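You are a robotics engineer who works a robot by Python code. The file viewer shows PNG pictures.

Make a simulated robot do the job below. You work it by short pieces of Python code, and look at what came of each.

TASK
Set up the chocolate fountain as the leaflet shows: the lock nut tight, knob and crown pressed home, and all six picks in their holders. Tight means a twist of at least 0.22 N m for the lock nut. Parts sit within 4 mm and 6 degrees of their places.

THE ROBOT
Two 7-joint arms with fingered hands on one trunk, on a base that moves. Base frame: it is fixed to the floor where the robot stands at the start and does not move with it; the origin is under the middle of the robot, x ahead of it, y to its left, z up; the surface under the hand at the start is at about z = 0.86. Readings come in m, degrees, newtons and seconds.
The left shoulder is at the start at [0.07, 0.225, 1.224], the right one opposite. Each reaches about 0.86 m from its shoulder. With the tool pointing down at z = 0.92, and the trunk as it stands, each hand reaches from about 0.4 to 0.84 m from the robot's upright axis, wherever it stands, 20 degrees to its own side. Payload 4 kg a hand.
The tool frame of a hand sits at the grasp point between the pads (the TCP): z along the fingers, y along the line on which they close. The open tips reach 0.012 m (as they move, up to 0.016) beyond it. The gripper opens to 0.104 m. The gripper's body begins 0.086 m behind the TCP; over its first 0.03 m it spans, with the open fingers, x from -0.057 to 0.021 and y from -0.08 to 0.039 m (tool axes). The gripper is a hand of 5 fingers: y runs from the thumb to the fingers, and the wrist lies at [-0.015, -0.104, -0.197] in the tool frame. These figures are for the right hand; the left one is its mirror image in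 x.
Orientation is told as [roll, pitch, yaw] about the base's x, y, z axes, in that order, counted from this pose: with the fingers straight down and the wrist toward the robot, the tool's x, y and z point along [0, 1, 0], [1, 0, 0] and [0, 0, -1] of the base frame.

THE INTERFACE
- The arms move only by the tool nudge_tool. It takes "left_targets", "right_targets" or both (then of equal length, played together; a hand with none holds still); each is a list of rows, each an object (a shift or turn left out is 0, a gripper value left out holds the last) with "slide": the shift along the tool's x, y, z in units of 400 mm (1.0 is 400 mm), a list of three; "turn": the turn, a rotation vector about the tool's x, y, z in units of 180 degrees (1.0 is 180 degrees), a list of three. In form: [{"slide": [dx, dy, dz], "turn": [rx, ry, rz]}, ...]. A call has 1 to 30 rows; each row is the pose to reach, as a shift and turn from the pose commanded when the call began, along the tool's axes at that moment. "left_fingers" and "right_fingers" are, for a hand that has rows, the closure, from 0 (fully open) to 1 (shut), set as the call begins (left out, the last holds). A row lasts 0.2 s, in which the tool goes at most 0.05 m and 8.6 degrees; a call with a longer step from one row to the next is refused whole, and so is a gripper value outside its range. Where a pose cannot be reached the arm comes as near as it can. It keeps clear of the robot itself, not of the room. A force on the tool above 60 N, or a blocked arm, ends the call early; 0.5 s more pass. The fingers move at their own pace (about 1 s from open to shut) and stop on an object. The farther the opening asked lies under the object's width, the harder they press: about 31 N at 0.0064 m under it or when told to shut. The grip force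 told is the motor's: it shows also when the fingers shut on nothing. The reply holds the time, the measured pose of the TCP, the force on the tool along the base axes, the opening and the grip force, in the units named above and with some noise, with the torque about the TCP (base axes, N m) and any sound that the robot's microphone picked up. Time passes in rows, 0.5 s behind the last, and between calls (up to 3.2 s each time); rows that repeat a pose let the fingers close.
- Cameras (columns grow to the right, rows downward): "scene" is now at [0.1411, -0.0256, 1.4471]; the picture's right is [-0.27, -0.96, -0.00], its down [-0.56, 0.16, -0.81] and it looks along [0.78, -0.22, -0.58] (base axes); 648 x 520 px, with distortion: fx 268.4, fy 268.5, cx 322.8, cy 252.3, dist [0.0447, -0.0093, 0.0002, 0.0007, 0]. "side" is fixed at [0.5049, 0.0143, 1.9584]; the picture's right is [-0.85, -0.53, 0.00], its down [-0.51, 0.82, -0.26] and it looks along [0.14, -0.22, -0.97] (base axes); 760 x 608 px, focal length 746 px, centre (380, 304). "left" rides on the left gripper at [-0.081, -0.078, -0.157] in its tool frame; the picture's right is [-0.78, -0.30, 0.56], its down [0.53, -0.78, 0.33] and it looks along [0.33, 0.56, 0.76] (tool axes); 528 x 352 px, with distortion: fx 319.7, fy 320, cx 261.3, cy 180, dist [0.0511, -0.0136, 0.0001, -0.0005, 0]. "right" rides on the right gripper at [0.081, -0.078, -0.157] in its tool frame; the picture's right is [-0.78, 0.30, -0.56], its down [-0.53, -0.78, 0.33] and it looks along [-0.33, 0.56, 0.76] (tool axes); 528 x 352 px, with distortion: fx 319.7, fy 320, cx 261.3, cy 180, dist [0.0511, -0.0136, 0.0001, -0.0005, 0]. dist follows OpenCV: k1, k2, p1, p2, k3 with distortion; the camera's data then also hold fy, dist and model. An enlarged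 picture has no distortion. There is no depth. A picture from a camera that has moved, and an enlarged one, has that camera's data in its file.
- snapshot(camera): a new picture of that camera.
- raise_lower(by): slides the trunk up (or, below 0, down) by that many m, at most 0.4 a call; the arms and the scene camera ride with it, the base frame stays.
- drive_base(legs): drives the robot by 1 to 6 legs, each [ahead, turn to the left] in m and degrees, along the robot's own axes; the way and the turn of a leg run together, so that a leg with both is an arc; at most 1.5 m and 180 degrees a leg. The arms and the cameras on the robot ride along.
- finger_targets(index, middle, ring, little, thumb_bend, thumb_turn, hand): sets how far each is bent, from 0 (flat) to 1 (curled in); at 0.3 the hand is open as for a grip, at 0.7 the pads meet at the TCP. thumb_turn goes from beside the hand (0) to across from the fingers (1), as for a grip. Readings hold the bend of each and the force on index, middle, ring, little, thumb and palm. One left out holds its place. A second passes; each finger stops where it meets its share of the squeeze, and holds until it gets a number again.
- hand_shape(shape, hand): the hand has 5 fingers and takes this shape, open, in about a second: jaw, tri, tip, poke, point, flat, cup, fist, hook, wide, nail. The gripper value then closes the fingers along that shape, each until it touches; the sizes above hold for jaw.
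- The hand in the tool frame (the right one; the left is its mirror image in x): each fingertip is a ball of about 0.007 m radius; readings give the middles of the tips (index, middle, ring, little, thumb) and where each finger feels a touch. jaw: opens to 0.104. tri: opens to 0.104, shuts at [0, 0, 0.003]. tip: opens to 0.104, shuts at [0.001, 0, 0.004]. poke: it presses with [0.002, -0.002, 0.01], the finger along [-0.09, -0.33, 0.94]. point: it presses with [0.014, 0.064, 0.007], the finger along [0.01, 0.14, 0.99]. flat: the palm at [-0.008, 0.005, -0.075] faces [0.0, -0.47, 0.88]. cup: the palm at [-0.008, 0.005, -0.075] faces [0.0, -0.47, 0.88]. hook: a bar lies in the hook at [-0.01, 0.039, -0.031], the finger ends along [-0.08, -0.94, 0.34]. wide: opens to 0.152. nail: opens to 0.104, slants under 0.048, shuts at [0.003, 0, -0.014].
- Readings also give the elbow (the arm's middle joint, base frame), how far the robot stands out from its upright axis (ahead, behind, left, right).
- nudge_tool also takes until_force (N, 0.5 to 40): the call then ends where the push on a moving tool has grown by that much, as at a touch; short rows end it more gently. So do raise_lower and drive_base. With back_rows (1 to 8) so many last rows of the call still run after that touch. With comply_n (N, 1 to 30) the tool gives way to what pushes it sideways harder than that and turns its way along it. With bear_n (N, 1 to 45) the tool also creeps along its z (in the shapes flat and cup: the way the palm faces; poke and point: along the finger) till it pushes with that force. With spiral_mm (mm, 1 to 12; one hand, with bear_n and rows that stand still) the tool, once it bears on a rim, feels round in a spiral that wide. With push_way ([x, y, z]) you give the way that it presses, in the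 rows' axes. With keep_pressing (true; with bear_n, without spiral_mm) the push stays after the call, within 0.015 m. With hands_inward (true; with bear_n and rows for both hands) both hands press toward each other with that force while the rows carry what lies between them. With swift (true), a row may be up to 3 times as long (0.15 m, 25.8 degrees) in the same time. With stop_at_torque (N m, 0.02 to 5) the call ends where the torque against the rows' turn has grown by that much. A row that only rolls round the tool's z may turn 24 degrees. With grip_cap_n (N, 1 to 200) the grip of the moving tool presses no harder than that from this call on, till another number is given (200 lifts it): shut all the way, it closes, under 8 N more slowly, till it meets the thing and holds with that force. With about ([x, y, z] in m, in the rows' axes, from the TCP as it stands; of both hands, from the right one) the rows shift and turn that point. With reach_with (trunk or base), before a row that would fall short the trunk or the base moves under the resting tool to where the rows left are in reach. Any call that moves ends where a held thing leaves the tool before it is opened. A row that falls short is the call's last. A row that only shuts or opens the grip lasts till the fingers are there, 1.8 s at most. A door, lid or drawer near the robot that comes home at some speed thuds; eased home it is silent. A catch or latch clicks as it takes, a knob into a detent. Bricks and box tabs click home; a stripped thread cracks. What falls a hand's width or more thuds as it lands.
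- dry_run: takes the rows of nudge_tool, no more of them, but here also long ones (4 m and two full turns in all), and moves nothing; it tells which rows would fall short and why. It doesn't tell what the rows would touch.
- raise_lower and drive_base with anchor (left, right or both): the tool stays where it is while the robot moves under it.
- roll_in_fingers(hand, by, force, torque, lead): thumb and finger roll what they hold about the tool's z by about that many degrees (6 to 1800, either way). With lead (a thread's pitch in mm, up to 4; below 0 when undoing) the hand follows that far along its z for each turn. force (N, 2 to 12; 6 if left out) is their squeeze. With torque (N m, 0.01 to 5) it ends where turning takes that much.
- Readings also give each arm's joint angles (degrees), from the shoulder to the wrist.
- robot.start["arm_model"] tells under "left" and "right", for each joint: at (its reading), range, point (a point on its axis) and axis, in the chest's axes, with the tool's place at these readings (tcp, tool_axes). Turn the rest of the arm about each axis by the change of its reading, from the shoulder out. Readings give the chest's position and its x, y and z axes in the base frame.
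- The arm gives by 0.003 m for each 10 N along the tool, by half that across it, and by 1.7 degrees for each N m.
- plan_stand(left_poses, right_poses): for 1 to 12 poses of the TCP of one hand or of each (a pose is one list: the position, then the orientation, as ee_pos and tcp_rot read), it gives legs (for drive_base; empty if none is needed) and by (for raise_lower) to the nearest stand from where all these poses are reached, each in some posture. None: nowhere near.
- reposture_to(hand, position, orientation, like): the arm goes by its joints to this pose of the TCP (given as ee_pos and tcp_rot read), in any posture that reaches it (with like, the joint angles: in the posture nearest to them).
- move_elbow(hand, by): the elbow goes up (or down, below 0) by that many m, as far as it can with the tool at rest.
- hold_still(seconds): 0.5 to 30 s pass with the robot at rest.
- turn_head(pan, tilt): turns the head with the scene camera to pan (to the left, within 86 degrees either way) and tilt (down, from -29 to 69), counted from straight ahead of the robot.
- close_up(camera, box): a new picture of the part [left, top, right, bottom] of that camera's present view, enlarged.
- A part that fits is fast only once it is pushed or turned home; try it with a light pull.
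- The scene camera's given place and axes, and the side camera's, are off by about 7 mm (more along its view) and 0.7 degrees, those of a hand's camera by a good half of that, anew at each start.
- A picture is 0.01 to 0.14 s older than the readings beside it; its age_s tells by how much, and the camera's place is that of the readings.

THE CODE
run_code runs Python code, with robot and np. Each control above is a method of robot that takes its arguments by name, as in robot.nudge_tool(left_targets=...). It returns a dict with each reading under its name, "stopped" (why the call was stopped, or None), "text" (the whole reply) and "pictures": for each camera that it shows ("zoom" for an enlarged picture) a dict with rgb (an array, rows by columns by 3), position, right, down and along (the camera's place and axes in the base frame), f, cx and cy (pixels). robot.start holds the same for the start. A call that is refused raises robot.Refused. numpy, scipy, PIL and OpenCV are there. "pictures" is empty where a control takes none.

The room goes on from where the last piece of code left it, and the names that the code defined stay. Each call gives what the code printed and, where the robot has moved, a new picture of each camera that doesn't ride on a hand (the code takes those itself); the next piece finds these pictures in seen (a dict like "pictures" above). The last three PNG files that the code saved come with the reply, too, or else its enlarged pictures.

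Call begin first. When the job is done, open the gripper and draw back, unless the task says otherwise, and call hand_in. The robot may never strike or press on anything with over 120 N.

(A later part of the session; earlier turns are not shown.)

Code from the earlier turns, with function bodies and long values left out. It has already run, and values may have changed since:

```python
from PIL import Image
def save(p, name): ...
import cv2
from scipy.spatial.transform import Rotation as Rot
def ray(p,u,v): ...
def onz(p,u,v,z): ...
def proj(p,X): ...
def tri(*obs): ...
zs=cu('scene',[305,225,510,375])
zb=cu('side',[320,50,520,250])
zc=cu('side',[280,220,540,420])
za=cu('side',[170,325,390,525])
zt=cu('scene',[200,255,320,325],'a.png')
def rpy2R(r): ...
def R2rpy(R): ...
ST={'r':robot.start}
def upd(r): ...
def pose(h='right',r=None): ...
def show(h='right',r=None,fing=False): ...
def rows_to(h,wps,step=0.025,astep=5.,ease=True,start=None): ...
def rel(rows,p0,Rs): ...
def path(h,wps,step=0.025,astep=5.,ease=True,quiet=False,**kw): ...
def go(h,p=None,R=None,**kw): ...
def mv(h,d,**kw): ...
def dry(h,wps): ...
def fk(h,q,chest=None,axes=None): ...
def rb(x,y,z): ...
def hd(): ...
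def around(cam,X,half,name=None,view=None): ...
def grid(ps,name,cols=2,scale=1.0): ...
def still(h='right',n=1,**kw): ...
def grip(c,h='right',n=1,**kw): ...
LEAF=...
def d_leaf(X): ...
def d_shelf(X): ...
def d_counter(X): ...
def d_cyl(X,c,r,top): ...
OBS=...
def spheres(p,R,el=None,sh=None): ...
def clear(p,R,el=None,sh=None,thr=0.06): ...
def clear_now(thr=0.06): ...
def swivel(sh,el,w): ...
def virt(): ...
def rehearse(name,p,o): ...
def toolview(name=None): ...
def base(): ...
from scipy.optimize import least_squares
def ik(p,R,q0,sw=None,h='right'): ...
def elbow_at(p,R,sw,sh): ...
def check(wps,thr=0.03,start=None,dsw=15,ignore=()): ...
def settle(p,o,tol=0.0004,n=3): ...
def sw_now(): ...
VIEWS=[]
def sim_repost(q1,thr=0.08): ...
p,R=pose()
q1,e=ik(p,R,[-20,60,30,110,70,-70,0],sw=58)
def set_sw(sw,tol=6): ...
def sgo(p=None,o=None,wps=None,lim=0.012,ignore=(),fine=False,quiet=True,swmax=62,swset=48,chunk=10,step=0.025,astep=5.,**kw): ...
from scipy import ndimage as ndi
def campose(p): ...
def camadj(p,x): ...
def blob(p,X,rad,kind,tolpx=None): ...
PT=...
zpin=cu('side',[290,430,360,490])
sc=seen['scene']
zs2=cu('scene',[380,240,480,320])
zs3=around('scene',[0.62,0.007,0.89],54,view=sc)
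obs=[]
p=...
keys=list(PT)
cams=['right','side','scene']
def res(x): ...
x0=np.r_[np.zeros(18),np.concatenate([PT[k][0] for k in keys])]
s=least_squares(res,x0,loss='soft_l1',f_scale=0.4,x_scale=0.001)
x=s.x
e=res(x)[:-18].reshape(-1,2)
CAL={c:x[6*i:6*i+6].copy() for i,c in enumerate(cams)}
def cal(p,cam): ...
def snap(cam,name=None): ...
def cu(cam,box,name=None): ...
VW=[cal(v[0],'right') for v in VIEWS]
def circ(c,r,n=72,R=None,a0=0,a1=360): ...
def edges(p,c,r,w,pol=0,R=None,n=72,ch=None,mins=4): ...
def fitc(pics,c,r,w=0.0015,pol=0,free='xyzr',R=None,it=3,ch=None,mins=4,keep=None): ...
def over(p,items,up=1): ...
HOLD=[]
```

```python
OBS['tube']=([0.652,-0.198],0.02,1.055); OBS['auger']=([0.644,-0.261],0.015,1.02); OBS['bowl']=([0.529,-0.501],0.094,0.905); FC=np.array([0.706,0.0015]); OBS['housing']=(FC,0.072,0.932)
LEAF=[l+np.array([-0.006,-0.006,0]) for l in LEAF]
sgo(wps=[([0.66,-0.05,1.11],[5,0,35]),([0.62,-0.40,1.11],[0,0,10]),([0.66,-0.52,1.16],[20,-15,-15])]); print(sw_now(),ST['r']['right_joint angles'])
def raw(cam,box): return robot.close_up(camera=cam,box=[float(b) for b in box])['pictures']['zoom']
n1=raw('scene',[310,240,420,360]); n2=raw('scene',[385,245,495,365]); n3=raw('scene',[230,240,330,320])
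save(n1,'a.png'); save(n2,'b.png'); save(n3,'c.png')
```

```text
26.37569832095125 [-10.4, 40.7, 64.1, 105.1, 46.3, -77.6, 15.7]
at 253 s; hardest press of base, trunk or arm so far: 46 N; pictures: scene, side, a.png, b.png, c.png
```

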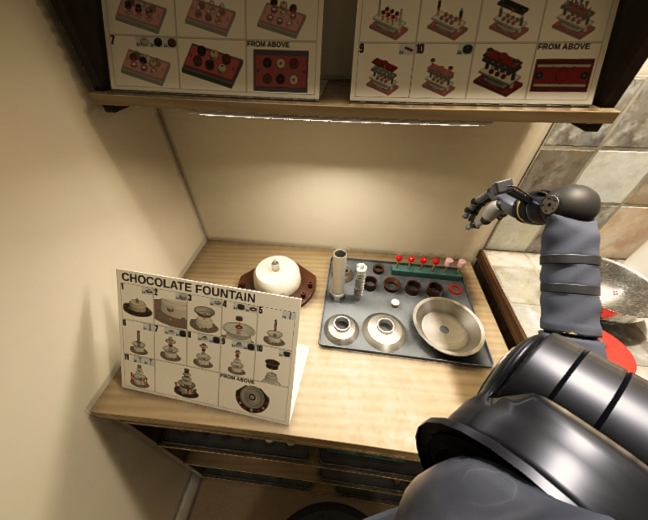

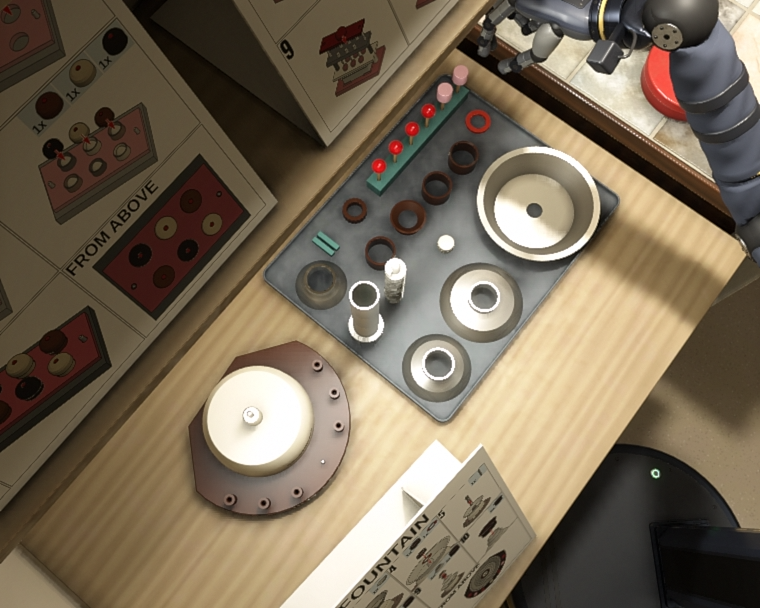

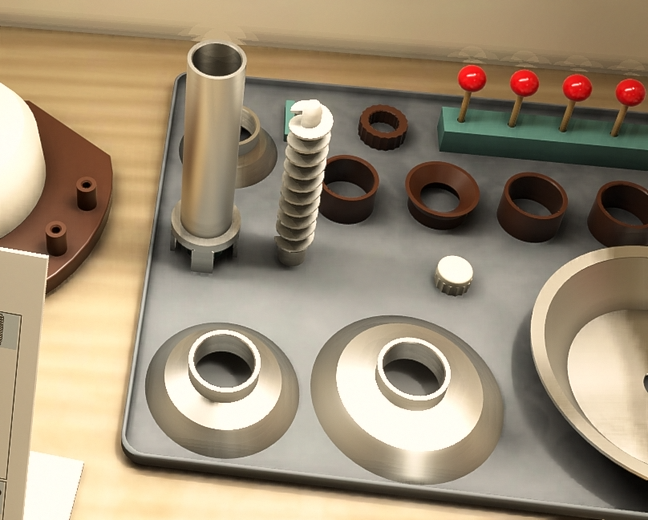

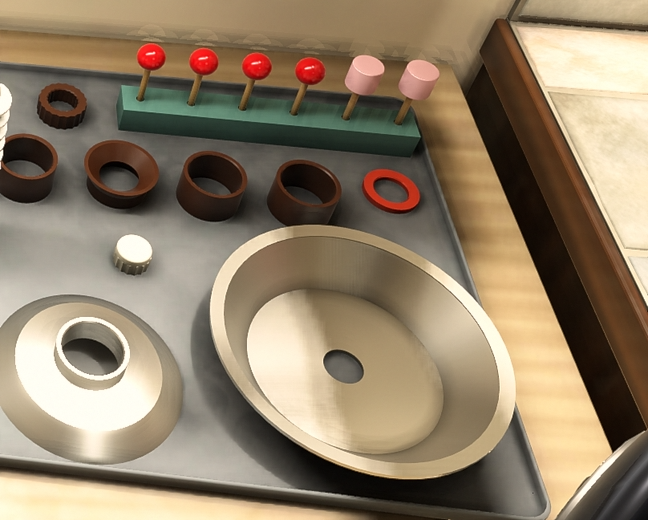

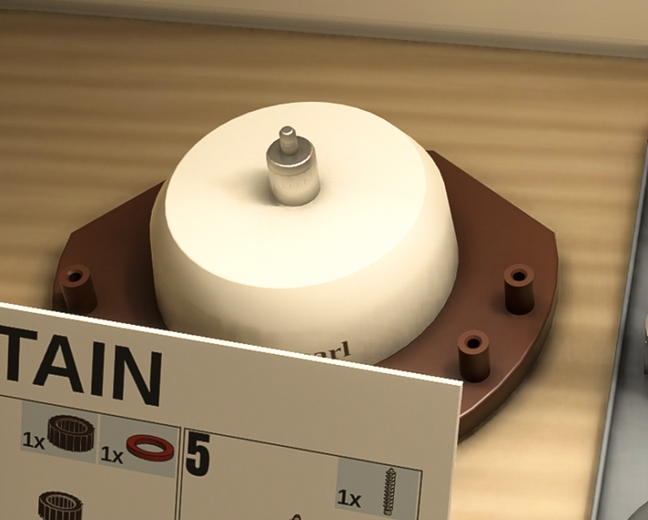

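```python
def uncal(p):
    if not p.get('cal'): return p
    xx=CAL[p['cal']]; t,R2=campose(p); R=R2@Rot.from_rotvec(xx[3:6]).as_matrix().T; q=dict(p); q['position']=t-R@xx[:3]; q['right'],q['down'],q['along']=R.T; q['cal']=None; return q
zbw=cu('side',[460,130,620,275])
CF_={ # name: z, r, pol, clicks
'R3':(0.898,0.0041,1,[(za,492,120),(n3,519,275)]),'R2':(0.898,0.0041,1,[(za,545,204),(n3,473,342)]),'R1':(0.898,0.0041,1,[(za,558,305)]),
'L1':(0.898,0.0041,1,[(za,431,508)]),'L2':(0.898,0.0041,1,[(za,331,541)]),'L3':(0.898,0.0041,1,[(za,227,530),(n3,75,275)]),
'tube':(1.05,0.0165,1,[(zc,247,231),(n1,216,58)]),'t1':(0.894,0.020,1,[(zc,596,235),(n1,413,366)]),'t2':(0.894,0.020,1,[(zc,462,431),(n1,224,359)]),
'hole':(0.866,0.0127,1,[(zb,727,487),(n2,343,366)]),'htop':(0.93,0.066,-1,[(za,301,282),(n3,296,196)])}
obs2=[o for o in obs if o[0]!='scene']; P0={k:x[18+3*i:21+3*i] for i,k in enumerate(keys)}
for k in ['r1','r2','r3','r4','washer','knob']:
    b=blob(n2,P0[k],*PT[k][1:]); 
    if b: obs2.append(('scene',n2,k,b[1],-1,0))
for k,(z,r0,pol,cl) in CF_.items():
    for p,u,v in cl:
        cam=p.get('cal') or 'scene'; pc=cal(p,cam)
        a=fitc([pc],onz(pc,u,v,z),r0,0.002,pol=pol,free='xyr',mins=1.5); uv=proj(pc,a[0][:3])[0]; print(k,cam,a,uv-[u,v])
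        obs2.append((cam,uncal(p),k,uv,-1,0))
        if cam=='side': P0[k]=a[0][:3]; rr=a[0][3]
    if k[0] in 'RL' or k=='htop':
        for i in range(10,17):
            a=fitc([VW[i]],P0[k]+[0,0,0.001],rr if k=='htop' else 0.0038,0.0025,pol=pol,free='xy',mins=1.5)
            if a[1]<0.3 and a[2]>38: obs2.append(('right',VIEWS[i][0],k,proj(VW[i],a[0][:3])[0],i,0))
keys2=list(P0)
def res2(x):
    out=[]
    for cam,p,k,uv,i,_ in obs2:
        q=camadj(p,x[6*cams.index(cam):][:6]); X=x[18+3*keys2.index(k):][:3]
        out+=list((proj(q,X)[0]-uv)/p['f']*np.linalg.norm(X-q['position'])*1000*(0.3 if cam=='right' else 1))
    zz=np.array([x[20+3*keys2.index(k)] for k in ['R1','R2','R3','L1','L2','L3']]); z2=np.array([x[20+3*keys2.index(k)] for k in ['r1','r2','r3','r4']])
    return np.r_[out,x[:18]*np.tile([40,40,40,25,25,25],3),(zz-zz.mean())*3000,(z2-z2.mean())*3000]
s=least_squares(res2,np.r_[x[:18],np.concatenate([P0[k] for k in keys2])],loss='soft_l1',f_scale=0.3,x_scale=0.001); x2=s.x
for i,c in enumerate(cams): print(c,x2[6*i:6*i+3]*1000,np.degrees(x2[6*i+3:6*i+6]))
for i,k in enumerate(keys2): print(k,x2[18+3*i:21+3*i])
e=res2(x2)[:2*len(obs2)].reshape(-1,2)
print(' | '.join(f'{o[0][:2]} {o[2]} {a:.1f},{b:.1f}' for o,(a,b) in zip(obs2,e) if o[0]!='right'))
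for i in range(17):
    ee=[ab/0.3 for o,ab in zip(obs2,e) if o[4]==i]
    if ee: print(i,len(ee),np.mean(ee,0).round(1),end='; ')
```

```text
R3 side (array([ 0.6801, -0.1093,  0.898 ,  0.0041]), 0.01, 72) [ 0.1888 -0.1991]
R3 scene (array([ 0.6776, -0.1096,  0.898 ,  0.003 ]), 0.12, 72) [-0.4508  1.2549]
R2 side (array([ 0.6374, -0.0886,  0.898 ,  0.0041]), 0.02, 72) [-0.7867  0.0877]
R2 scene (array([ 0.6347, -0.0891,  0.898 ,  0.0031]), 0.02, 68) [0.0081 1.3216]
R1 side (array([ 0.6069, -0.0522,  0.898 ,  0.0041]), 0.04, 72) [-0.7026 -0.1888]
L1 side (array([0.6068, 0.055 , 0.898 , 0.0042]), 0.04, 72) [-0.9847 -0.6871]
L2 side (array([0.6373, 0.0914, 0.898 , 0.0042]), 0.05, 72) [-1.8417  0.3251]
L3 side (array([0.6799, 0.1123, 0.898 , 0.0042]), 0.06, 72) [-1.9405  0.4828]
L3 scene (array([0.6762, 0.1109, 0.898 , 0.003 ]), 0.05, 70) [-0.7293  1.8553]
tube side (array([ 0.6527, -0.1978,  1.05  ,  0.0163]), 0.07, 72) [-0.9534  0.1584]
tube scene (array([ 0.6497, -0.1973,  1.05  ,  0.0158]), 0.16, 63) [0.4716 1.2499]
t1 side (array([ 0.526 , -0.3267,  0.894 ,  0.0202]), 0.08, 72) [ 0.343  -0.2221]
t1 scene (array([ 0.5241, -0.327 ,  0.894 ,  0.0202]), 0.15, 71) [0.4411 1.8698]
t2 side (array([ 0.5321, -0.2035,  0.894 ,  0.0202]), 0.1, 72) [0.5756 0.4223]
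t2 scene (array([ 0.5297, -0.2041,  0.894 ,  0.0202]), 0.15, 70) [0.     0.9787]
hole side (array([ 0.5291, -0.4998,  0.866 ,  0.0128]), 0.07, 72) [0.1376 0.3422]
hole scene (array([ 0.5283, -0.4998,  0.866 ,  0.0129]), 0.01, 72) [-0.0053 -0.021 ]
htop side (array([0.7077, 0.0014, 0.93  , 0.0643]), 0.05, 72) [ 0.5622 -1.6761]
htop scene (array([0.7061, 0.0012, 0.93  , 0.0644]), 0.15, 70) [ 0.0233 -6.6319]
right [-1.424   1.2447 -0.8952] [0.1955 0.1339 0.1356]
side [ 0.2355  1.521  -1.463 ] [0.1938 0.4827 0.3872]
scene [0.2471 0.1064 0.3453] [-0.2834  0.4605 -0.0592]
r1 [ 0.7596 -0.4081  0.9326]
r2 [ 0.7543 -0.4477  0.9326]
r3 [ 0.749  -0.4873  0.9326]
r4 [ 0.7437 -0.5269  0.9326]
washer [ 0.681  -0.5887  0.8654]
knob [ 0.6179 -0.3764  0.8765]
pin [0.5996 0.0011 0.8842]
R3 [ 0.6802 -0.1096  0.8976]
R2 [ 0.6375 -0.0888  0.8976]
R1 [ 0.607  -0.0524  0.8976]
L1 [0.6071 0.0547 0.8976]
L2 [0.6376 0.0911 0.8976]
L3 [0.6803 0.1119 0.8976]
tube [ 0.6523 -0.1978  1.0501]
t1 [ 0.5256 -0.327   0.8931]
t2 [ 0.5319 -0.2038  0.8931]
hole [ 0.5284 -0.5002  0.8654]
htop [0.7075 0.001  0.9318]
si r1 -0.0,-0.0 | si r2 0.0,-0.0 | si r3 -0.0,-0.0 | si r4 0.0,-0.0 | si washer -0.0,0.1 | si knob 0.2,0.1 | si pin -0.0,-0.0 | sc r1 -0.0,0.1 | sc r2 -0.0,0.0 | sc r3 0.0,0.0 | sc r4 -0.0,-0.1 | sc washer 0.1,-0.0 | sc knob -0.0,0.0 | si R3 -0.1,0.0 | sc R3 0.1,0.0 | si R2 -0.0,0.0 | sc R2 0.0,-0.0 | si R1 -0.0,0.0 | si L1 0.0,-0.0 | si L2 0.1,0.0 | si L3 0.0,-0.0 | sc L3 -0.0,-0.0 | si tube -0.0,0.1 | sc tube 0.1,-0.0 | si t1 0.0,-0.0 | sc t1 -0.0,0.0 | si t2 0.0,-0.0 | sc t2 -0.0,0.0 | si hole -0.0,0.0 | sc hole 0.0,-0.0 | si htop 0.0,-0.0 | sc htop 0.0,0.0
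0 4 [ 0.2 -1. ]; 1 4 [-0.4 -0.4]; 2 3 [ 0.4 -0.6]; 3 1 [0.1 0.8]; 5 2 [0.  0.1]; 6 4 [0.4 0.4]; 7 4 [-1.1  1.2]; 8 1 [1.3 1.2]; 9 3 [-0.  -0.6]; 10 4 [-0.5  0.2]; 11 4 [-0.6  0.1]; 12 5 [ 0.9 -0.7]; 13 6 [-1.   0.2]; 14 6 [0.6 0.6]; 15 1 [0.8 0.4]; 16 4 [ 0.4 -0.6];
at 253 s; hardest press of base, trunk or arm so far: 46 N; pictures: 233_zoom.png
```

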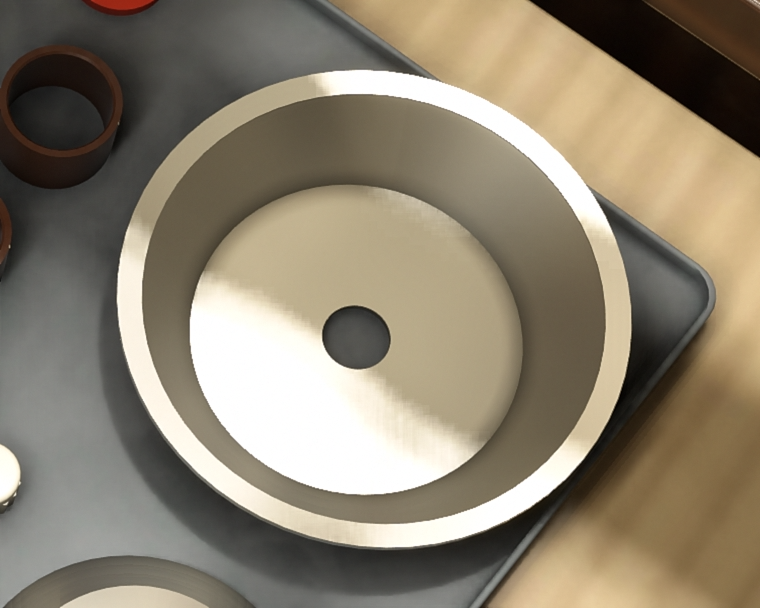

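```python
names=['za','zb','zc','zl','zpin','S0','zbw']; U={n:uncal(globals()[n]) for n in names}; U2={n:uncal(globals()[n]) for n in ['zs','zt']}
CAL.update({c:x2[6*i:6*i+6].copy() for i,c in enumerate(cams)})
for n in names: globals()[n]=cal(U[n],'side')
for n in U2: globals()[n]=cal(U2[n],'scene')
n1,n2,n3=[cal(p,'scene') for p in (n1,n2,n3)]
PW={k:x2[18+3*i:21+3*i] for i,k in enumerate(keys2)}
zboss=cu('side',[225,392,285,440]); sboss=cu('scene',[255,245,305,285])
M={}
def meas(name,pics,c,r,w=0.0015,pol=0,free='xyzr',**k):
    a=fitc(pics,c,r,w,pol,free,mins=1.5,**k); M[name]=a[0]; print(name,a[0],a[1],a[2]); return a[0]
meas('bowl rim out',[zbw,n2],[*PW['hole'][:2],0.901],0.0935,0.002)
meas('bowl rim in',[zbw,n2],[*PW['hole'][:2],0.901],0.085,0.002)
meas('bowl floor',[zbw,n2],PW['hole'],0.062,0.002)
meas('boss top',[zboss,sboss],[0.7075,0.001,0.958],0.011,0.0015)
meas('shaft top',[zboss,sboss],[0.7075,0.001,0.974],0.002,0.001)
meas('tube out',[zc,n1],PW['tube'],0.019,0.0012)
meas('t1 out',[zc,n1],PW['t1'],0.0232,0.0012); meas('t1 skirt',[zc,n1],[*PW['t1'][:2],0.864],0.061,0.002)
meas('t2 out',[zc,n1],PW['t2'],0.0232,0.0012); meas('t2 skirt',[zc,n1],[*PW['t2'][:2],0.864],0.051,0.002)
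meas('t3 in',[zc],onz(zc,117,183,0.8931),0.0202,0.002,free='xyr'); meas('t3 skirt',[zc],[*M['t3 in'][:2],0.864],0.039,0.002,free='xyr')
for nm,a,b,r0 in [('sp1',(zc,293,101),(n1,349,175),0.0205),('sp2',(zb,432,410),(n2,213,172),0.0205),('sp3',(zb,512,317),(n2,305,181),0.0205),('crown',(zb,344,506),(n2,122,167),0.028),('nut',(zb,181,484),(n2,62,99),0.0125),('washer',(zb,556,215),(n2,391,188),0.0128),('knob',(zc,485,77),(n2,133,248),0.011)]:
    X,e=tri(a,b); meas(nm,[a[0],b[0]],X,r0,0.0015)
print('auger',tri((zc,337,148),(n1,311,107)),'pink',tri((zb,456,119),(n2,367,67)),tri((zb,503,66),(n2,421,71)))
print('rack hole',tri((zb,255,394),(n2,141,98)),'plate corner',tri((za,430,48),(n3,556,233)))
grid([over(zboss,[circ(M['boss top'][:3],M['boss top'][3]),circ([0.7075,0.001,0.9318],0.012),M['shaft top'][:3]]),over(sboss,[circ(M['boss top'][:3],M['boss top'][3]),circ([0.7075,0.001,0.9318],0.012),M['shaft top'][:3]])],'a.png')
```

```text
bowl rim out [ 0.5284 -0.5001  0.8976  0.094 ] 0.08 132
bowl rim in [ 0.5284 -0.5001  0.8967  0.0848] 0.03 139
bowl floor [ 0.5284 -0.4999  0.8658  0.0624] 0.09 128
boss top [0.7071 0.001  0.9598 0.0103] 0.11 129
shaft top [0.7071 0.001  0.9737 0.0024] 0.08 129
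tube out [ 0.6522 -0.1977  1.051   0.0191] 0.12 135
t1 out [ 0.5256 -0.3271  0.8932  0.0236] 0.02 137
t1 skirt [ 0.5255 -0.327   0.8613  0.0639] 0.03 138
t2 out [ 0.532  -0.2038  0.8932  0.0237] 0.0 142
t2 skirt [ 0.5319 -0.2038  0.8613  0.0519] 0.03 144
t3 in [ 0.7479 -0.2213  0.8931  0.0196] 0.07 64
t3 skirt [ 0.7474 -0.2209  0.864   0.0398] 0.06 72
sp1 [ 0.6953 -0.3083  0.8885  0.0198] 0.16 99
sp2 [ 0.6767 -0.4467  0.8887  0.0199] 0.12 110
sp3 [ 0.6668 -0.5112  0.8944  0.0199] 0.16 80
crown [ 0.689  -0.3798  0.8833  0.0279] 0.0 142
nut [ 0.7678 -0.3491  0.8754  0.0122] 0.2 120
washer [ 0.681  -0.5885  0.8659  0.0128] 0.13 143
knob [ 0.6181 -0.3765  0.8762  0.0124] 0.01 143
auger (array([ 0.6436, -0.2611,  1.0155]), array([0.0001, 0.0001])) pink (array([ 0.7392, -0.5677,  0.9402]), array([0.0006, 0.0006])) (array([ 0.7341, -0.6065,  0.9407]), array([0.0004, 0.0004]))
rack hole (array([ 0.7591, -0.4085,  0.8861]), array([0.0008, 0.0008])) plate corner (array([ 0.7289, -0.1268,  0.8763]), array([0.0007, 0.0007]))
at 253 s; hardest press of base, trunk or arm so far: 46 N; pictures: a.png
```

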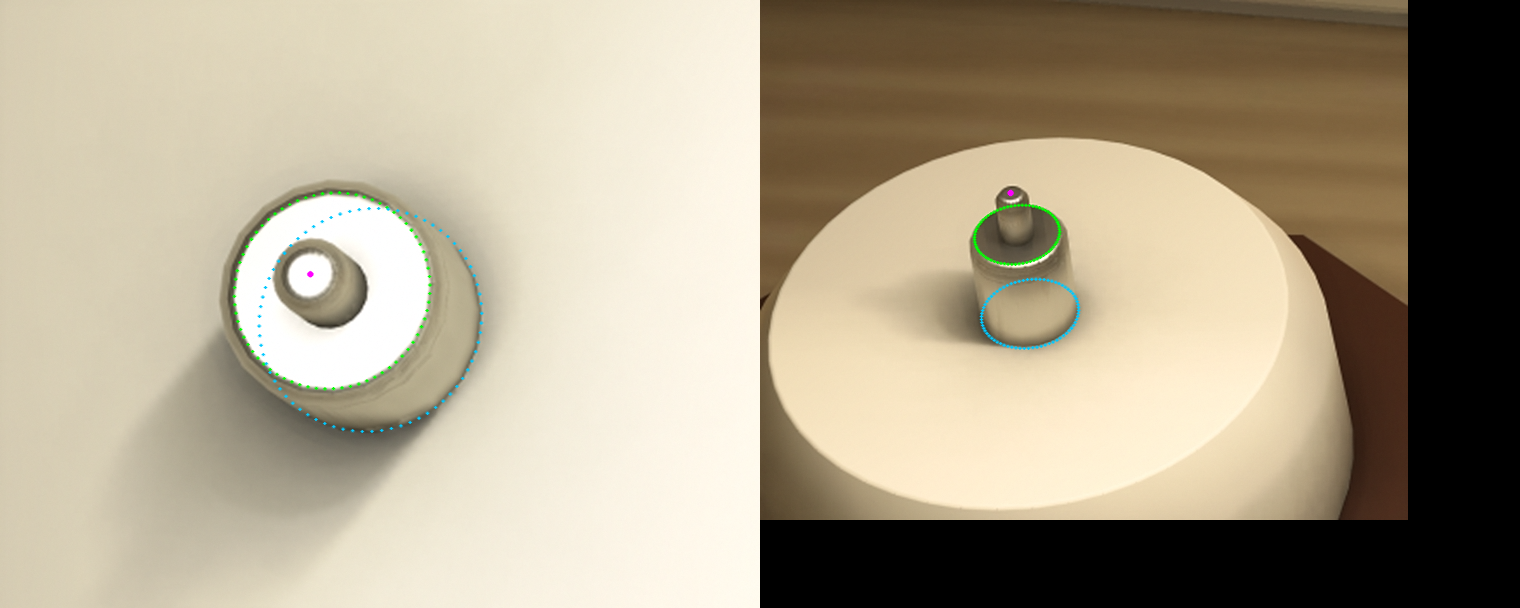

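```python
FC=np.array([0.7072,0.001]); TRAY=0.8615
OBS['housing']=(FC,0.068,0.932)
def opn(w,n=1): return grip(float(np.clip(1-w/0.104,0,1)),n=n)
def tips():
    p,R=pose(); return p+np.array(ST['r']['right_fingertips'])@R.T
def look(X,half=0.05,cams=('right','scene','side'),name='a.png',items=None,scale=0.75):
    out={}
    for c in cams:
        v=snap(c); d=(np.array(X)-v['position'])@v['along']; hp=max(half*v['f']/d,v['rgb'].shape[1]/14)
        out[c]=around(c,X,hp,view=v)
    if name: grid([over(p,items or []) for p in out.values()],name,cols=len(out),scale=scale)
    return out
KN=np.array([0.6181,-0.3765,0.8762])
upd(robot.hand_shape(shape='tri',hand='right')); opn(0.042)
oK=[-10,0,25]
sgo(wps=[([0.63,-0.42,1.08],[0,0,15]),([KN[0],KN[1],0.94],oK)])
sgo([KN[0],KN[1],0.895],oK,fine=True,quiet=False); print(tips(),sw_now())
T=tips(); L=look(KN,items=[T[[0,1,4]],circ(KN,0.012)]+[t for t in T[[0,1,4]]])
```

```text
t=263.3 right p=[0.6199, -0.3763, 0.8959] rot=[-10.1, -0.2, 25.3] F=[0.9, 0.1, -0.1] T=[0.03, 0.06, -0.05] w=0.043 g=0.0 elbow=[0.2242, -0.51, 1.0832] stopped=None
   >> right joints allow a turn about the tool's z of: [220.0, -180.0] | hardest press of base, trunk or arm so far: 46 N | stops so far: 2
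[[ 0.6422 -0.3573  0.8904]
 [ 0.6482 -0.373   0.894 ]
 [ 0.6193 -0.3924  0.9557]
 [ 0.623  -0.4023  0.9636]
 [ 0.5936 -0.389   0.8929]] 49.18967567611743
at 263 s; hardest press of base, trunk or arm so far: 46 N; pictures: scene, side, a.png
```

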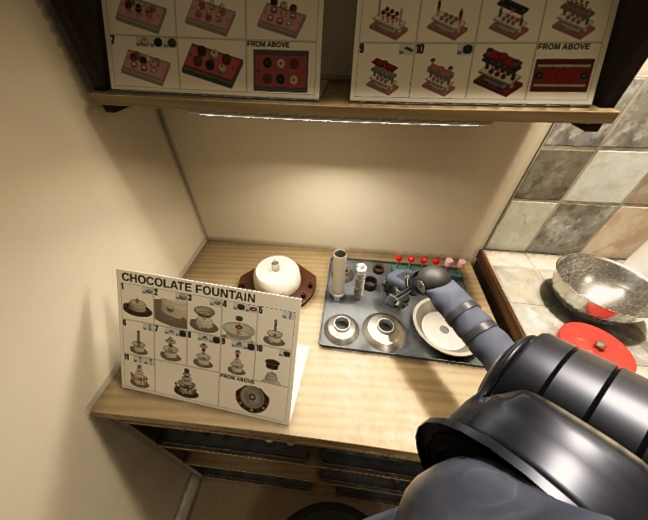

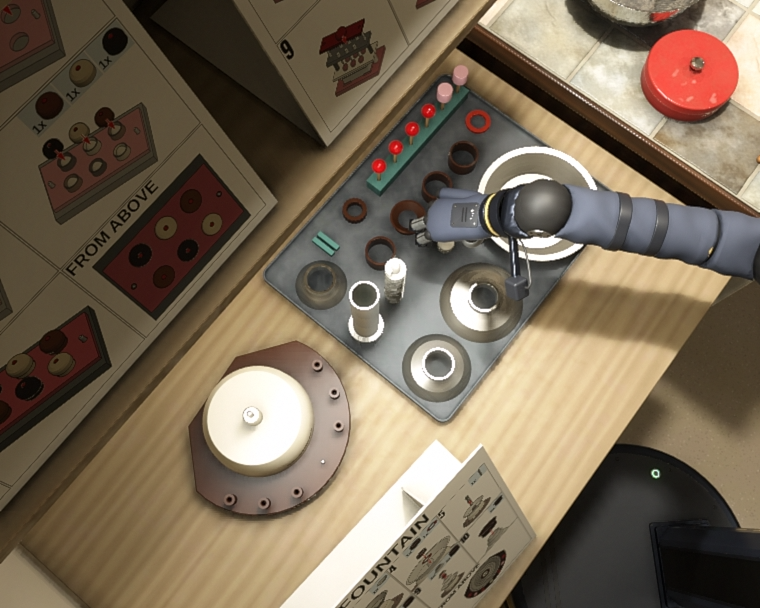

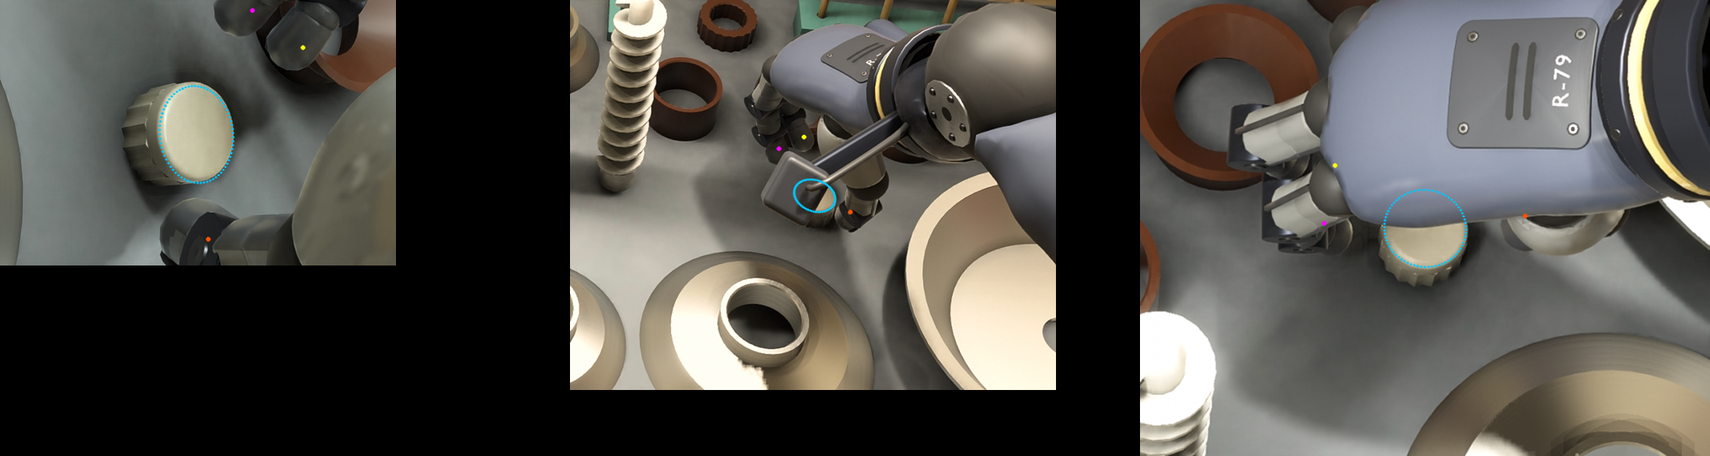

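```python
opn(0.034); oK=[-10,0,42]
sgo([KN[0],KN[1],0.905],oK); print(pose()[0])
for d in ([0.001,0,0],[0.001,0,0],[0.001,0,0],[-0.001,0,0],[-0.001,0,0],[-0.001,0,0],[0,0.001,0],[0,0.001,0],[0,-0.001,0],[0,-0.001,0],[0,0,0.001],[0,0,-0.001],[0,0,0],[0,0,0]):
    p0=pose()[0]; r=mv('right',d,quiet=True); print(d,((pose()[0]-p0)*1000).round(1),r['right_tcp_rot'],r['chest position'],r['time'])
```

```text
[ 0.6154 -0.3777  0.9052]
[0.001, 0, 0] [ 3.5  1.  -1.7] [-9.7, -0.1, 41.6] [-0.0322, -0.1711, 1.3439] 266.0
[0.001, 0, 0] [-0.3 -0.5  1.5] [-9.8, -0.1, 41.7] [-0.0322, -0.1711, 1.3439] 266.5
[0.001, 0, 0] [ 1.3  0.2 -0.2] [-9.8, -0.1, 41.7] [-0.0322, -0.1711, 1.3439] 267.0
[-0.001, 0, 0] [-0.1  0.6  0.1] [-9.8, 0.0, 41.7] [-0.0322, -0.1712, 1.3439] 267.4
[-0.001, 0, 0] [-0.6 -1.7 -0.1] [-9.8, 0.0, 41.7] [-0.0321, -0.1712, 1.3439] 267.8
[-0.001, 0, 0] [-1.6  0.8  0.1] [-9.8, 0.0, 41.7] [-0.0322, -0.1712, 1.3439] 268.4
[0, 0.001, 0] [0.2 0.3 0. ] [-9.8, 0.0, 41.7] [-0.0321, -0.1711, 1.3439] 268.7
[0, 0.001, 0] [-0.6  1.5 -0.4] [-9.8, -0.1, 41.7] [-0.0321, -0.1711, 1.3439] 269.3
[0, -0.001, 0] [0.7 0.2 0.7] [-9.7, -0.2, 41.6] [-0.0321, -0.1712, 1.3439] 269.7
[0, -0.001, 0] [ 0.1 -1.4 -1.9] [-9.7, -0.1, 41.6] [-0.0321, -0.1711, 1.3439] 270.1
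[0, 0, 0.001] [-1.3 -1.2  3.1] [-9.7, -0.1, 41.7] [-0.0321, -0.1711, 1.3439] 270.6
[0, 0, -0.001] [ 1.   0.6 -0.8] [-9.7, 0.0, 41.7] [-0.0321, -0.1712, 1.3439] 271.1
[0, 0, 0] [0. 0. 0.] [-9.7, 0.0, 41.7] [-0.0321, -0.1712, 1.3439] 271.4
[0, 0, 0] [0.  0.1 0. ] [-9.7, -0.1, 41.7] [-0.0321, -0.1712, 1.3439] 271.7
at 272 s; hardest press of base, trunk or arm so far: 46 N; pictures: scene, side
```

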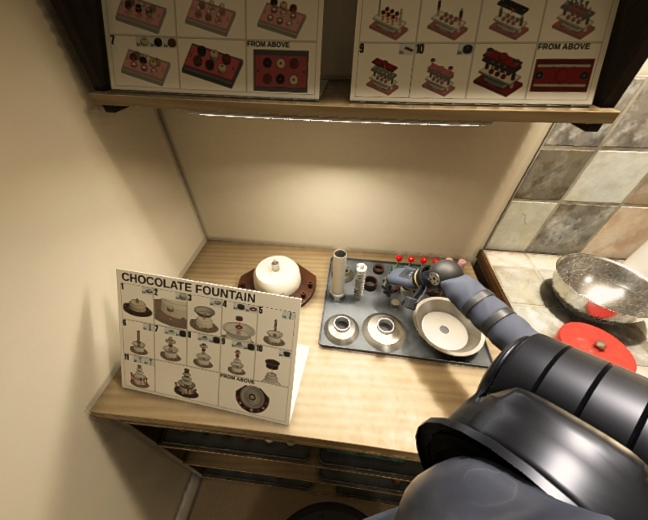

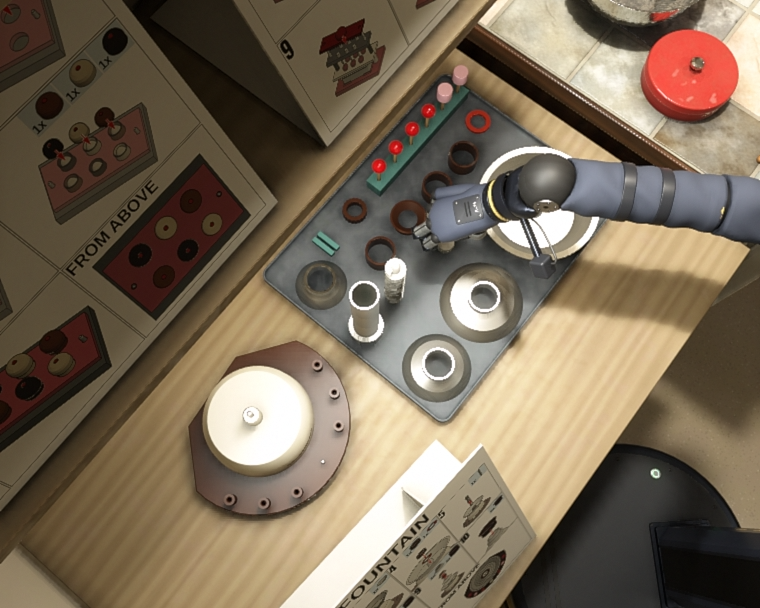

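```python
v=snap('right'); u=proj(v,KN)[0]; box=[u[0]-66,u[1]-44,u[0]+66,u[1]+44]
ref=cu('right',box); c0=fitc([ref],KN,0.0118,0.002,free='xyr',mins=2); print(c0); c=c0[0][:3]
for d in ([0.001,0,0],[0.001,0,0],[-0.001,0,0],[-0.001,0,0],[0,0.001,0],[0,0.001,0],[0,-0.001,0],[0,-0.001,0],[0.0003,0,0],[0.0003,0,0],[-0.0006,0,0]):
    p0=pose()[0]; r=mv('right',d,quiet=True); z=cu('right',box); q=dict(ref); q['rgb']=z['rgb']
    a=fitc([q],c-np.array(d),c0[0][3],0.002,free='xy',mins=2); dr=pose()[0]-p0
    o_,ray_=ray(ref,*proj(ref,KN)[0]); drp=dr-ray_*dr[2]/ray_[2]
    print(d,'reading',(drp*1000).round(1)[:2],'seen',((c-a[0][:3])*1000).round(2)[:2],a[1:]); c=a[0][:3]
Image.fromarray(over(q,[circ(c,c0[0][3])])).save('a.png')
```

```text
(array([ 0.6191, -0.3777,  0.8762,  0.0125]), 0.07, 58)
[0.001, 0, 0] reading [0.3 0.8] seen [1.08 0.  ] (0.07, 58)
[0.001, 0, 0] reading [ 1.5 -1.5] seen [ 1.12 -0.02] (0.07, 59)
[-0.001, 0, 0] reading [-2.3  1.8] seen [-1.47  0.82] (0.08, 59)
[-0.001, 0, 0] reading [-2.7 -0.1] seen [-1.42  0.04] (0.09, 62)
[0, 0.001, 0] reading [2.4 1.7] seen [0.19 0.83] (0.08, 62)
[0, 0.001, 0] reading [ 1.3 -0.3] seen [0.83 0.91] (0.11, 57)
[0, -0.001, 0] reading [-1.8 -0.2] seen [-0.07 -0.83] (0.08, 62)
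[0, -0.001, 0] reading [ 1.3 -1.4] seen [-0.15 -1.14] (0.07, 60)
[0.0003, 0, 0] reading [ 0.  -0.1] seen [ 0.05 -0.14] (0.09, 61)
[0.0003, 0, 0] reading [ 0.2 -0. ] seen [0.06 0.01] (0.08, 60)
[-0.0006, 0, 0] reading [0. 0.] seen [0.08 0.06] (0.08, 60)
at 277 s; hardest press of base, trunk or arm so far: 46 N; pictures: scene, side, a.png
```

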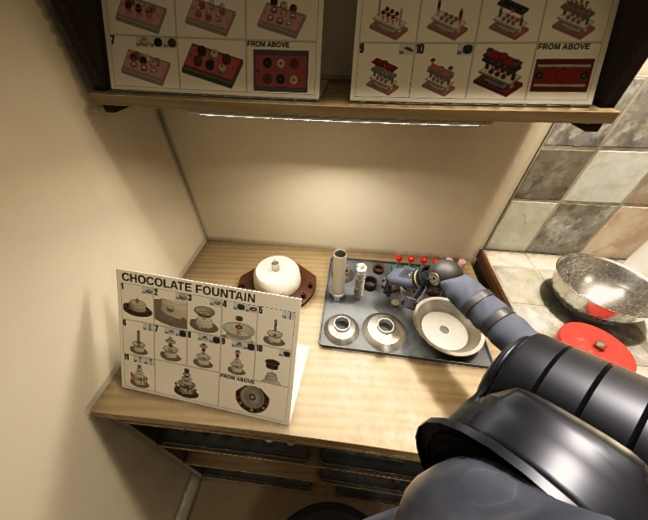

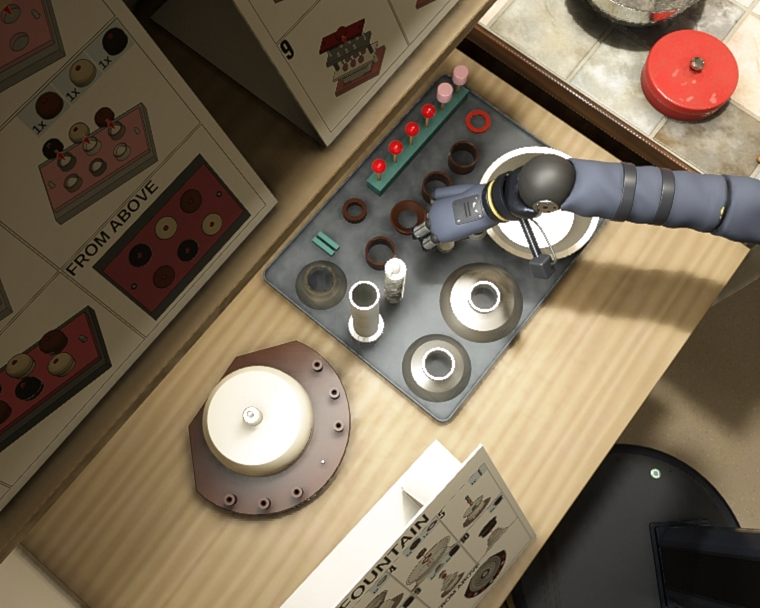

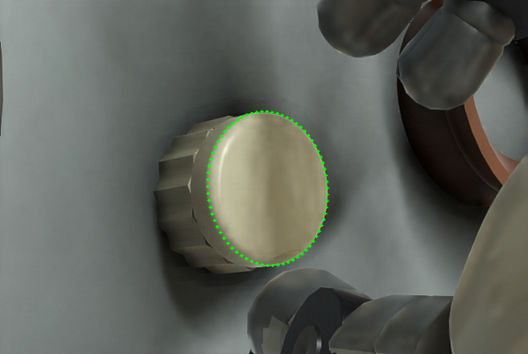

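```python
def rpose(h='right',r=None):
    r=r or ST['r']; return np.array(r[h+'_ee_pos'],float), rpy2R(r[h+'_tcp_rot'])
# camera mount in the tool frame (calibrated)
ts=[];Rs_=[]
for v,(p,R) in VIEWS:
    t,Rc=campose(cal(v,'right')); ts.append(R.T@(t-p)); Rs_.append(R.T@Rc)
MT=np.mean(ts,0); MR=Rot.from_matrix(np.array(Rs_)).mean().as_matrix(); print(MT,np.std(ts,0))
EST={'p':rpose()[0],'R':rpose()[1],'n':1}
def pose(h='right',r=None):
    if h!='right' or r is not None: return rpose(h,r)
    return EST['p'].copy(),EST['R'].copy()
def reset_est():
    EST['p'],EST['R']=rpose(); EST['n']=1
def nud(rows,**kw):
    r=upd(robot.nudge_tool(right_targets=rows,**kw)); last=rows[-1]
    special=r['stopped'] or any(k in kw for k in ('bear_n','comply_n','spiral_mm','reach_with','about')) or 'out of reach' in r['text'] or 'commanded pose is now' in r['text']
    s=np.array(last.get('slide',[0,0,0]))*0.4; tv=np.array(last.get('turn',[0,0,0]))*np.pi
    p=EST['p']+EST['R']@s; R=EST['R']@Rot.from_rotvec(tv).as_matrix(); pm,Rm=rpose()
    F=np.linalg.norm(r['right_wrist_force'])
    if special or (np.linalg.norm(pm-p)>0.006 and F<4): reset_est(); return r
    if (np.linalg.norm(s)>0.0009 or np.linalg.norm(tv)>0.01) and F<4:
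        if np.linalg.norm(s)>0.06 or np.linalg.norm(tv)>0.2: EST['n']=min(EST['n'],4)
        EST['n']=min(EST['n']+1,8); g=1/EST['n']
        p=p+g*(pm-p); R=R@Rot.from_rotvec(g*Rot.from_matrix(R.T@Rm).as_rotvec()).as_matrix()
    EST['p'],EST['R']=p,R
    return r
def path(h,wps,step=0.025,astep=5.,ease=True,quiet=False,**kw):
    assert h=='right'
    rows=rows_to(h,wps,step,astep,ease)
    while rows:
        ch,rows=rows[:30],rows[30:]
        r=nud(rel(ch,*pose()),**kw)
        if r['stopped'] or 'commanded pose is now' in r['text']: break
    if not quiet or r['stopped']: show(h)
    return r
def still(h='right',n=1,**kw): return nud([{}]*n,**kw)
def settle(p,o,tol=0.0005,n=2):
    R=None if o is None else (o if np.ndim(o)==2 else rpy2R(o)); r=ST['r']
    for i in range(n):
        pp,RR=pose()
        if np.linalg.norm(pp-p)<tol and (R is None or Rot.from_matrix(RR.T@R).magnitude()<0.005): break
        r=go('right',p,R,quiet=True)
    return r
def cal(p,cam):
    if p.get('cal'): return p
    if cam=='right':
        q=dict(p); pp,R=pose(); q['position']=pp+R@MT; q['right'],q['down'],q['along']=(R@MR).T
    else: q=camadj(p,CAL[cam])
    q['cal']=cam; return q
def show(h='right',r=None,fing=False):
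    r=r or ST['r']
    print(f"t={r['time']} p={r[h+'_ee_pos']} est={pose(h)[0]} rot={r[h+'_tcp_rot']} F={r[h+'_wrist_force']} T={r[h+'_ft_torque']} w={r[h+'_width']} g={r[h+'_gripper_force']}")
    if fing: print('   ff',r[h+'_finger forces'],'tips',[r[h+'_fingertips'][i] for i in ((0,1,4) if r[h+'_shape']!='jaw' else range(5))])
    ex=[l for l in r['text'].split('\n') if l.strip() and not any(l.startswith(k) for k in ('time','left_','right_','trunk travel','robot x','stands out','chest','head pan','stops so far','hardest press of base, trunk or arm so far: 46 N','right joints allow'))]
    ex+=[l for l in r['text'].split('\n') if l.startswith('right_') and any(k in l for k in ('mean','touch'))]
    if ex: print('   >>',' | '.join(ex))
for z in (0.900,0.895,0.890): go('right',[KN[0],KN[1],z],oK,quiet=True)
show()
z=around('right',KN,66); a=fitc([z],KN,0.0124,0.002,free='xy',mins=2); print(a, a[0][:3]-KN)
r=go('right',[KN[0],KN[1],0.8745],oK,step=0.004,until_force=3); print(r['text'])
T=tips(); print(T[[0,1,4]]); L=look(KN,cams=('right',),items=[circ(KN,0.012)]+[t for t in T[[0,1,4]]],scale=1)
```

```text
[ 0.0826 -0.0805 -0.1559] [0.0007 0.0008 0.0011]
t=278.4 p=[0.6179, -0.378, 0.8899] est=[ 0.618  -0.3769  0.89  ] rot=[-9.7, 0.0, 42.1] F=[-0.7, 0.2, -0.2] T=[-0.01, -0.01, 0.0] w=0.0341 g=0.1
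(array([ 0.6182, -0.3764,  0.8762,  0.0124]), 0.11, 61) [0.0001 0.0001 0.    ]
t=280.3 p=[0.6184, -0.3758, 0.8786] est=[ 0.6184 -0.3758  0.8786] rot=[-9.6, -0.1, 42.1] F=[0.4, 0.0, 2.5] T=[0.05, 0.0, -0.02] w=0.0331 g=0.2
   >> stopped in row 6 (right hand): the force on the tool changed by as much as was asked; the commanded pose now lies on the row's line, as far along as the tool got | right_touch: [[0.0135, 0.024, 0.0122], -, -, -, -]
time: 280.3
left_ee_pos: [-0.0269, 0.1631, 0.8067]
left_tcp_rot: [8.7, 17.5, 28.8]
left_wrist_force: [0.4, -0.3, 0.3]
left_ft_torque: [-0.01, 0.0, -0.02]
left_width: 0.1037
left_gripper_force: 0.0
left_shape: jaw
left_bend: [0.3, 0.3, 0.3, 0.3, 0.3, 0.97]
left_finger forces: [0.0, 0.0, 0.1, 0.0, 0.1, 0.0]
left_fingertips: [[-0.0066, 0.0584, 0.0032], [0.0113, 0.0589, 0.0038], [0.0277, 0.0589, -0.0003], [0.0435, 0.0571, -0.0188], [-0.0003, -0.0592, 0.0019]]
left_joint angles: [-45.2, 12.1, 0.0, 125.1, 0.2, -59.9, -0.1]
left_elbow: [-0.3195, -0.0114, 1.1009]
right_ee_pos: [0.6184, -0.3758, 0.8786]
right_tcp_rot: [-9.6, -0.1, 42.1]
right_wrist_force: [0.4, 0.0, 2.5]
right_ft_torque: [0.05, 0.0, -0.02]
right_width: 0.0331
right_gripper_force: 0.2
right_shape: tri
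right_bend: [0.57, 0.57, 0.95, 0.96, 0.57, 1.0]
right_finger forces: [2.1, 0.0, 0.1, 0.0, 0.0, 0.0]
right_fingertips: [[0.0087, 0.0231, 0.0037], [-0.0085, 0.024, 0.0043], [-0.0246, -0.0072, -0.0564], [-0.0363, -0.0081, -0.0623], [0.0003, -0.0248, 0.0028]]
right_touch: [[0.0135, 0.024, 0.0122], -, -, -, -]
right_joint angles: [-18.7, 42.6, 19.0, 91.5, 51.6, -47.8, -25.8]
right_elbow: [0.2407, -0.5336, 1.1104]
right joints allow a turn about the tool's z of: [240.0, -160.0]
trunk travel left (down, up): [-0.839, 0.101]
robot x, y, heading: [-0.0332, -0.1687, 34.6]
stands out: [0.477, 0.27, 0.352, 0.586]
chest position: [-0.0325, -0.1712, 1.3439]
chest axes: [[0.8201, 0.5722, 0.0002], [-0.5722, 0.8201, -0.0001], [-0.0002, -0.0001, 1.0]]
head pan, tilt: [-35.0, 41.9]
hardest press of base, trunk or arm so far: 46 N
stops so far: 2
stopped in row 6 (right hand): the force on the tool changed by as much as was asked; the commanded pose now lies on the row's line, as far along as the tool got
[[ 0.6302 -0.3544  0.8735]
 [ 0.6423 -0.3665  0.8758]
 [ 0.6001 -0.3926  0.8757]]
at 280 s; hardest press of base, trunk or arm so far: 46 N; pictures: scene, side, a.png
```

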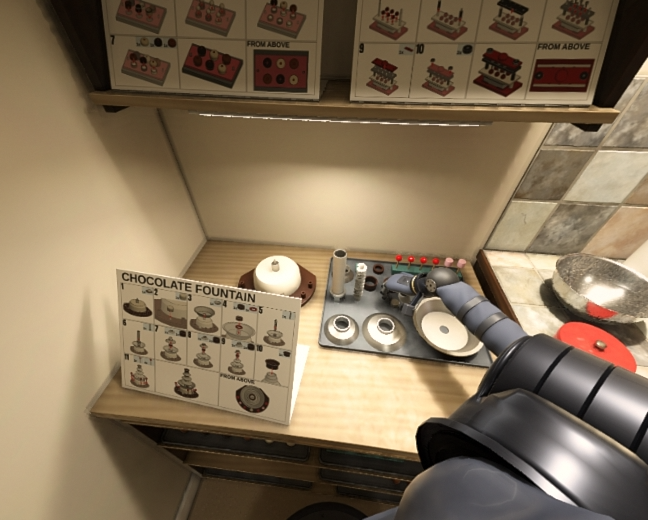

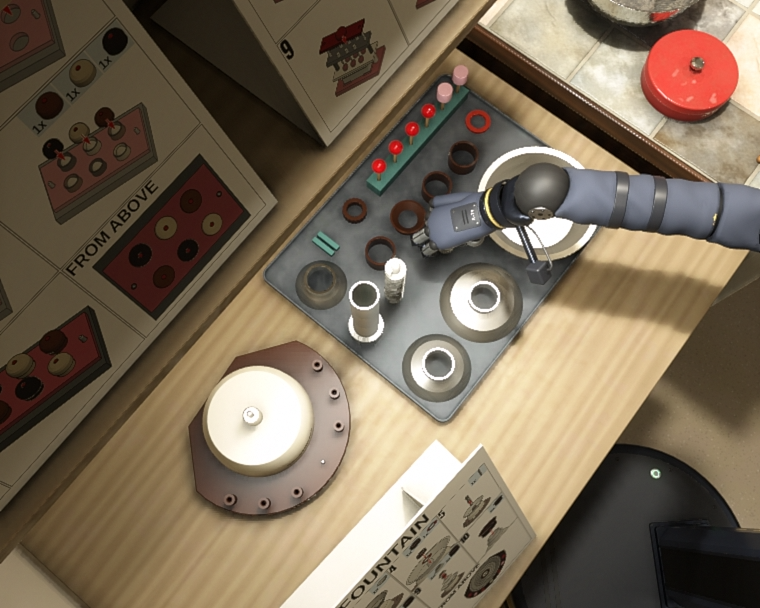

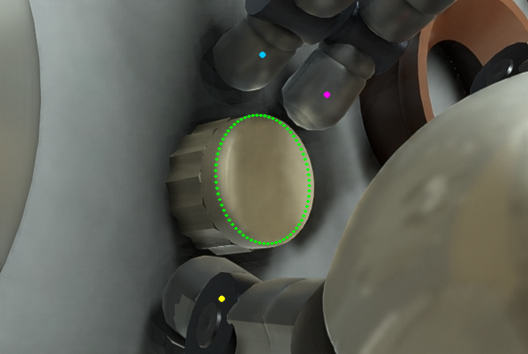

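```python
oK=[-4,0,42]
go('right',[KN[0],KN[1],0.884],oK,quiet=True); go('right',[KN[0],KN[1],0.881],oK,quiet=True)
r=go('right',[KN[0],KN[1],0.873],oK,step=0.002,until_force=2); 
mv('right',[0,0,0.001],quiet=True); show(fing=True)
r=grip(1.0,n=3,grip_cap_n=14); show(fing=True)
L=look(KN,cams=('right',),items=[circ(KN,0.012)],scale=1)
```

```text
t=283.3 p=[0.6176, -0.3765, 0.8784] est=[ 0.6176 -0.3765  0.8784] rot=[-4.0, -0.3, 42.0] F=[0.3, -0.1, 0.2] T=[0.04, -0.03, -0.02] w=0.0335 g=0.1
   >> stopped in row 4 (right hand): the force on the tool changed by as much as was asked; the commanded pose now lies on the row's line, as far along as the tool got | right_touch: [[0.0128, 0.0246, 0.012], -, -, -, -]
t=283.7 p=[0.6191, -0.3759, 0.8777] est=[ 0.6183 -0.3762  0.8785] rot=[-4.0, -0.3, 42.0] F=[0.0, 0.4, -0.5] T=[-0.02, -0.01, 0.01] w=0.0335 g=0.0
   ff [0.1, 0.0, 0.0, 0.0, 0.0, 0.0] tips [[0.0088, 0.024, 0.0041], [-0.0085, 0.024, 0.0043], [0.0003, -0.0248, 0.0028]]
t=285.2 p=[0.6191, -0.3759, 0.8778] est=[ 0.6183 -0.3762  0.8785] rot=[-4.0, -0.2, 42.0] F=[1.0, 0.7, -0.1] T=[0.01, 0.0, -0.01] w=0.0185 g=11.3
   ff [4.2, 5.0, 0.1, 0.0, 9.6, 0.0] tips [[0.0094, 0.0127, 0.0029], [-0.0092, 0.0142, 0.0042], [-0.0001, -0.0181, 0.0034]]
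   >> right_mean force: [-0.2, -0.01, 0.38] | right_touch: [[0.0068, 0.0084, 0.0042], [-0.0088, 0.0097, 0.0042], -, -, [-0.0007, -0.0132, 0.0036]]
at 285 s; hardest press of base, trunk or arm so far: 46 N; pictures: scene, side, a.png
```

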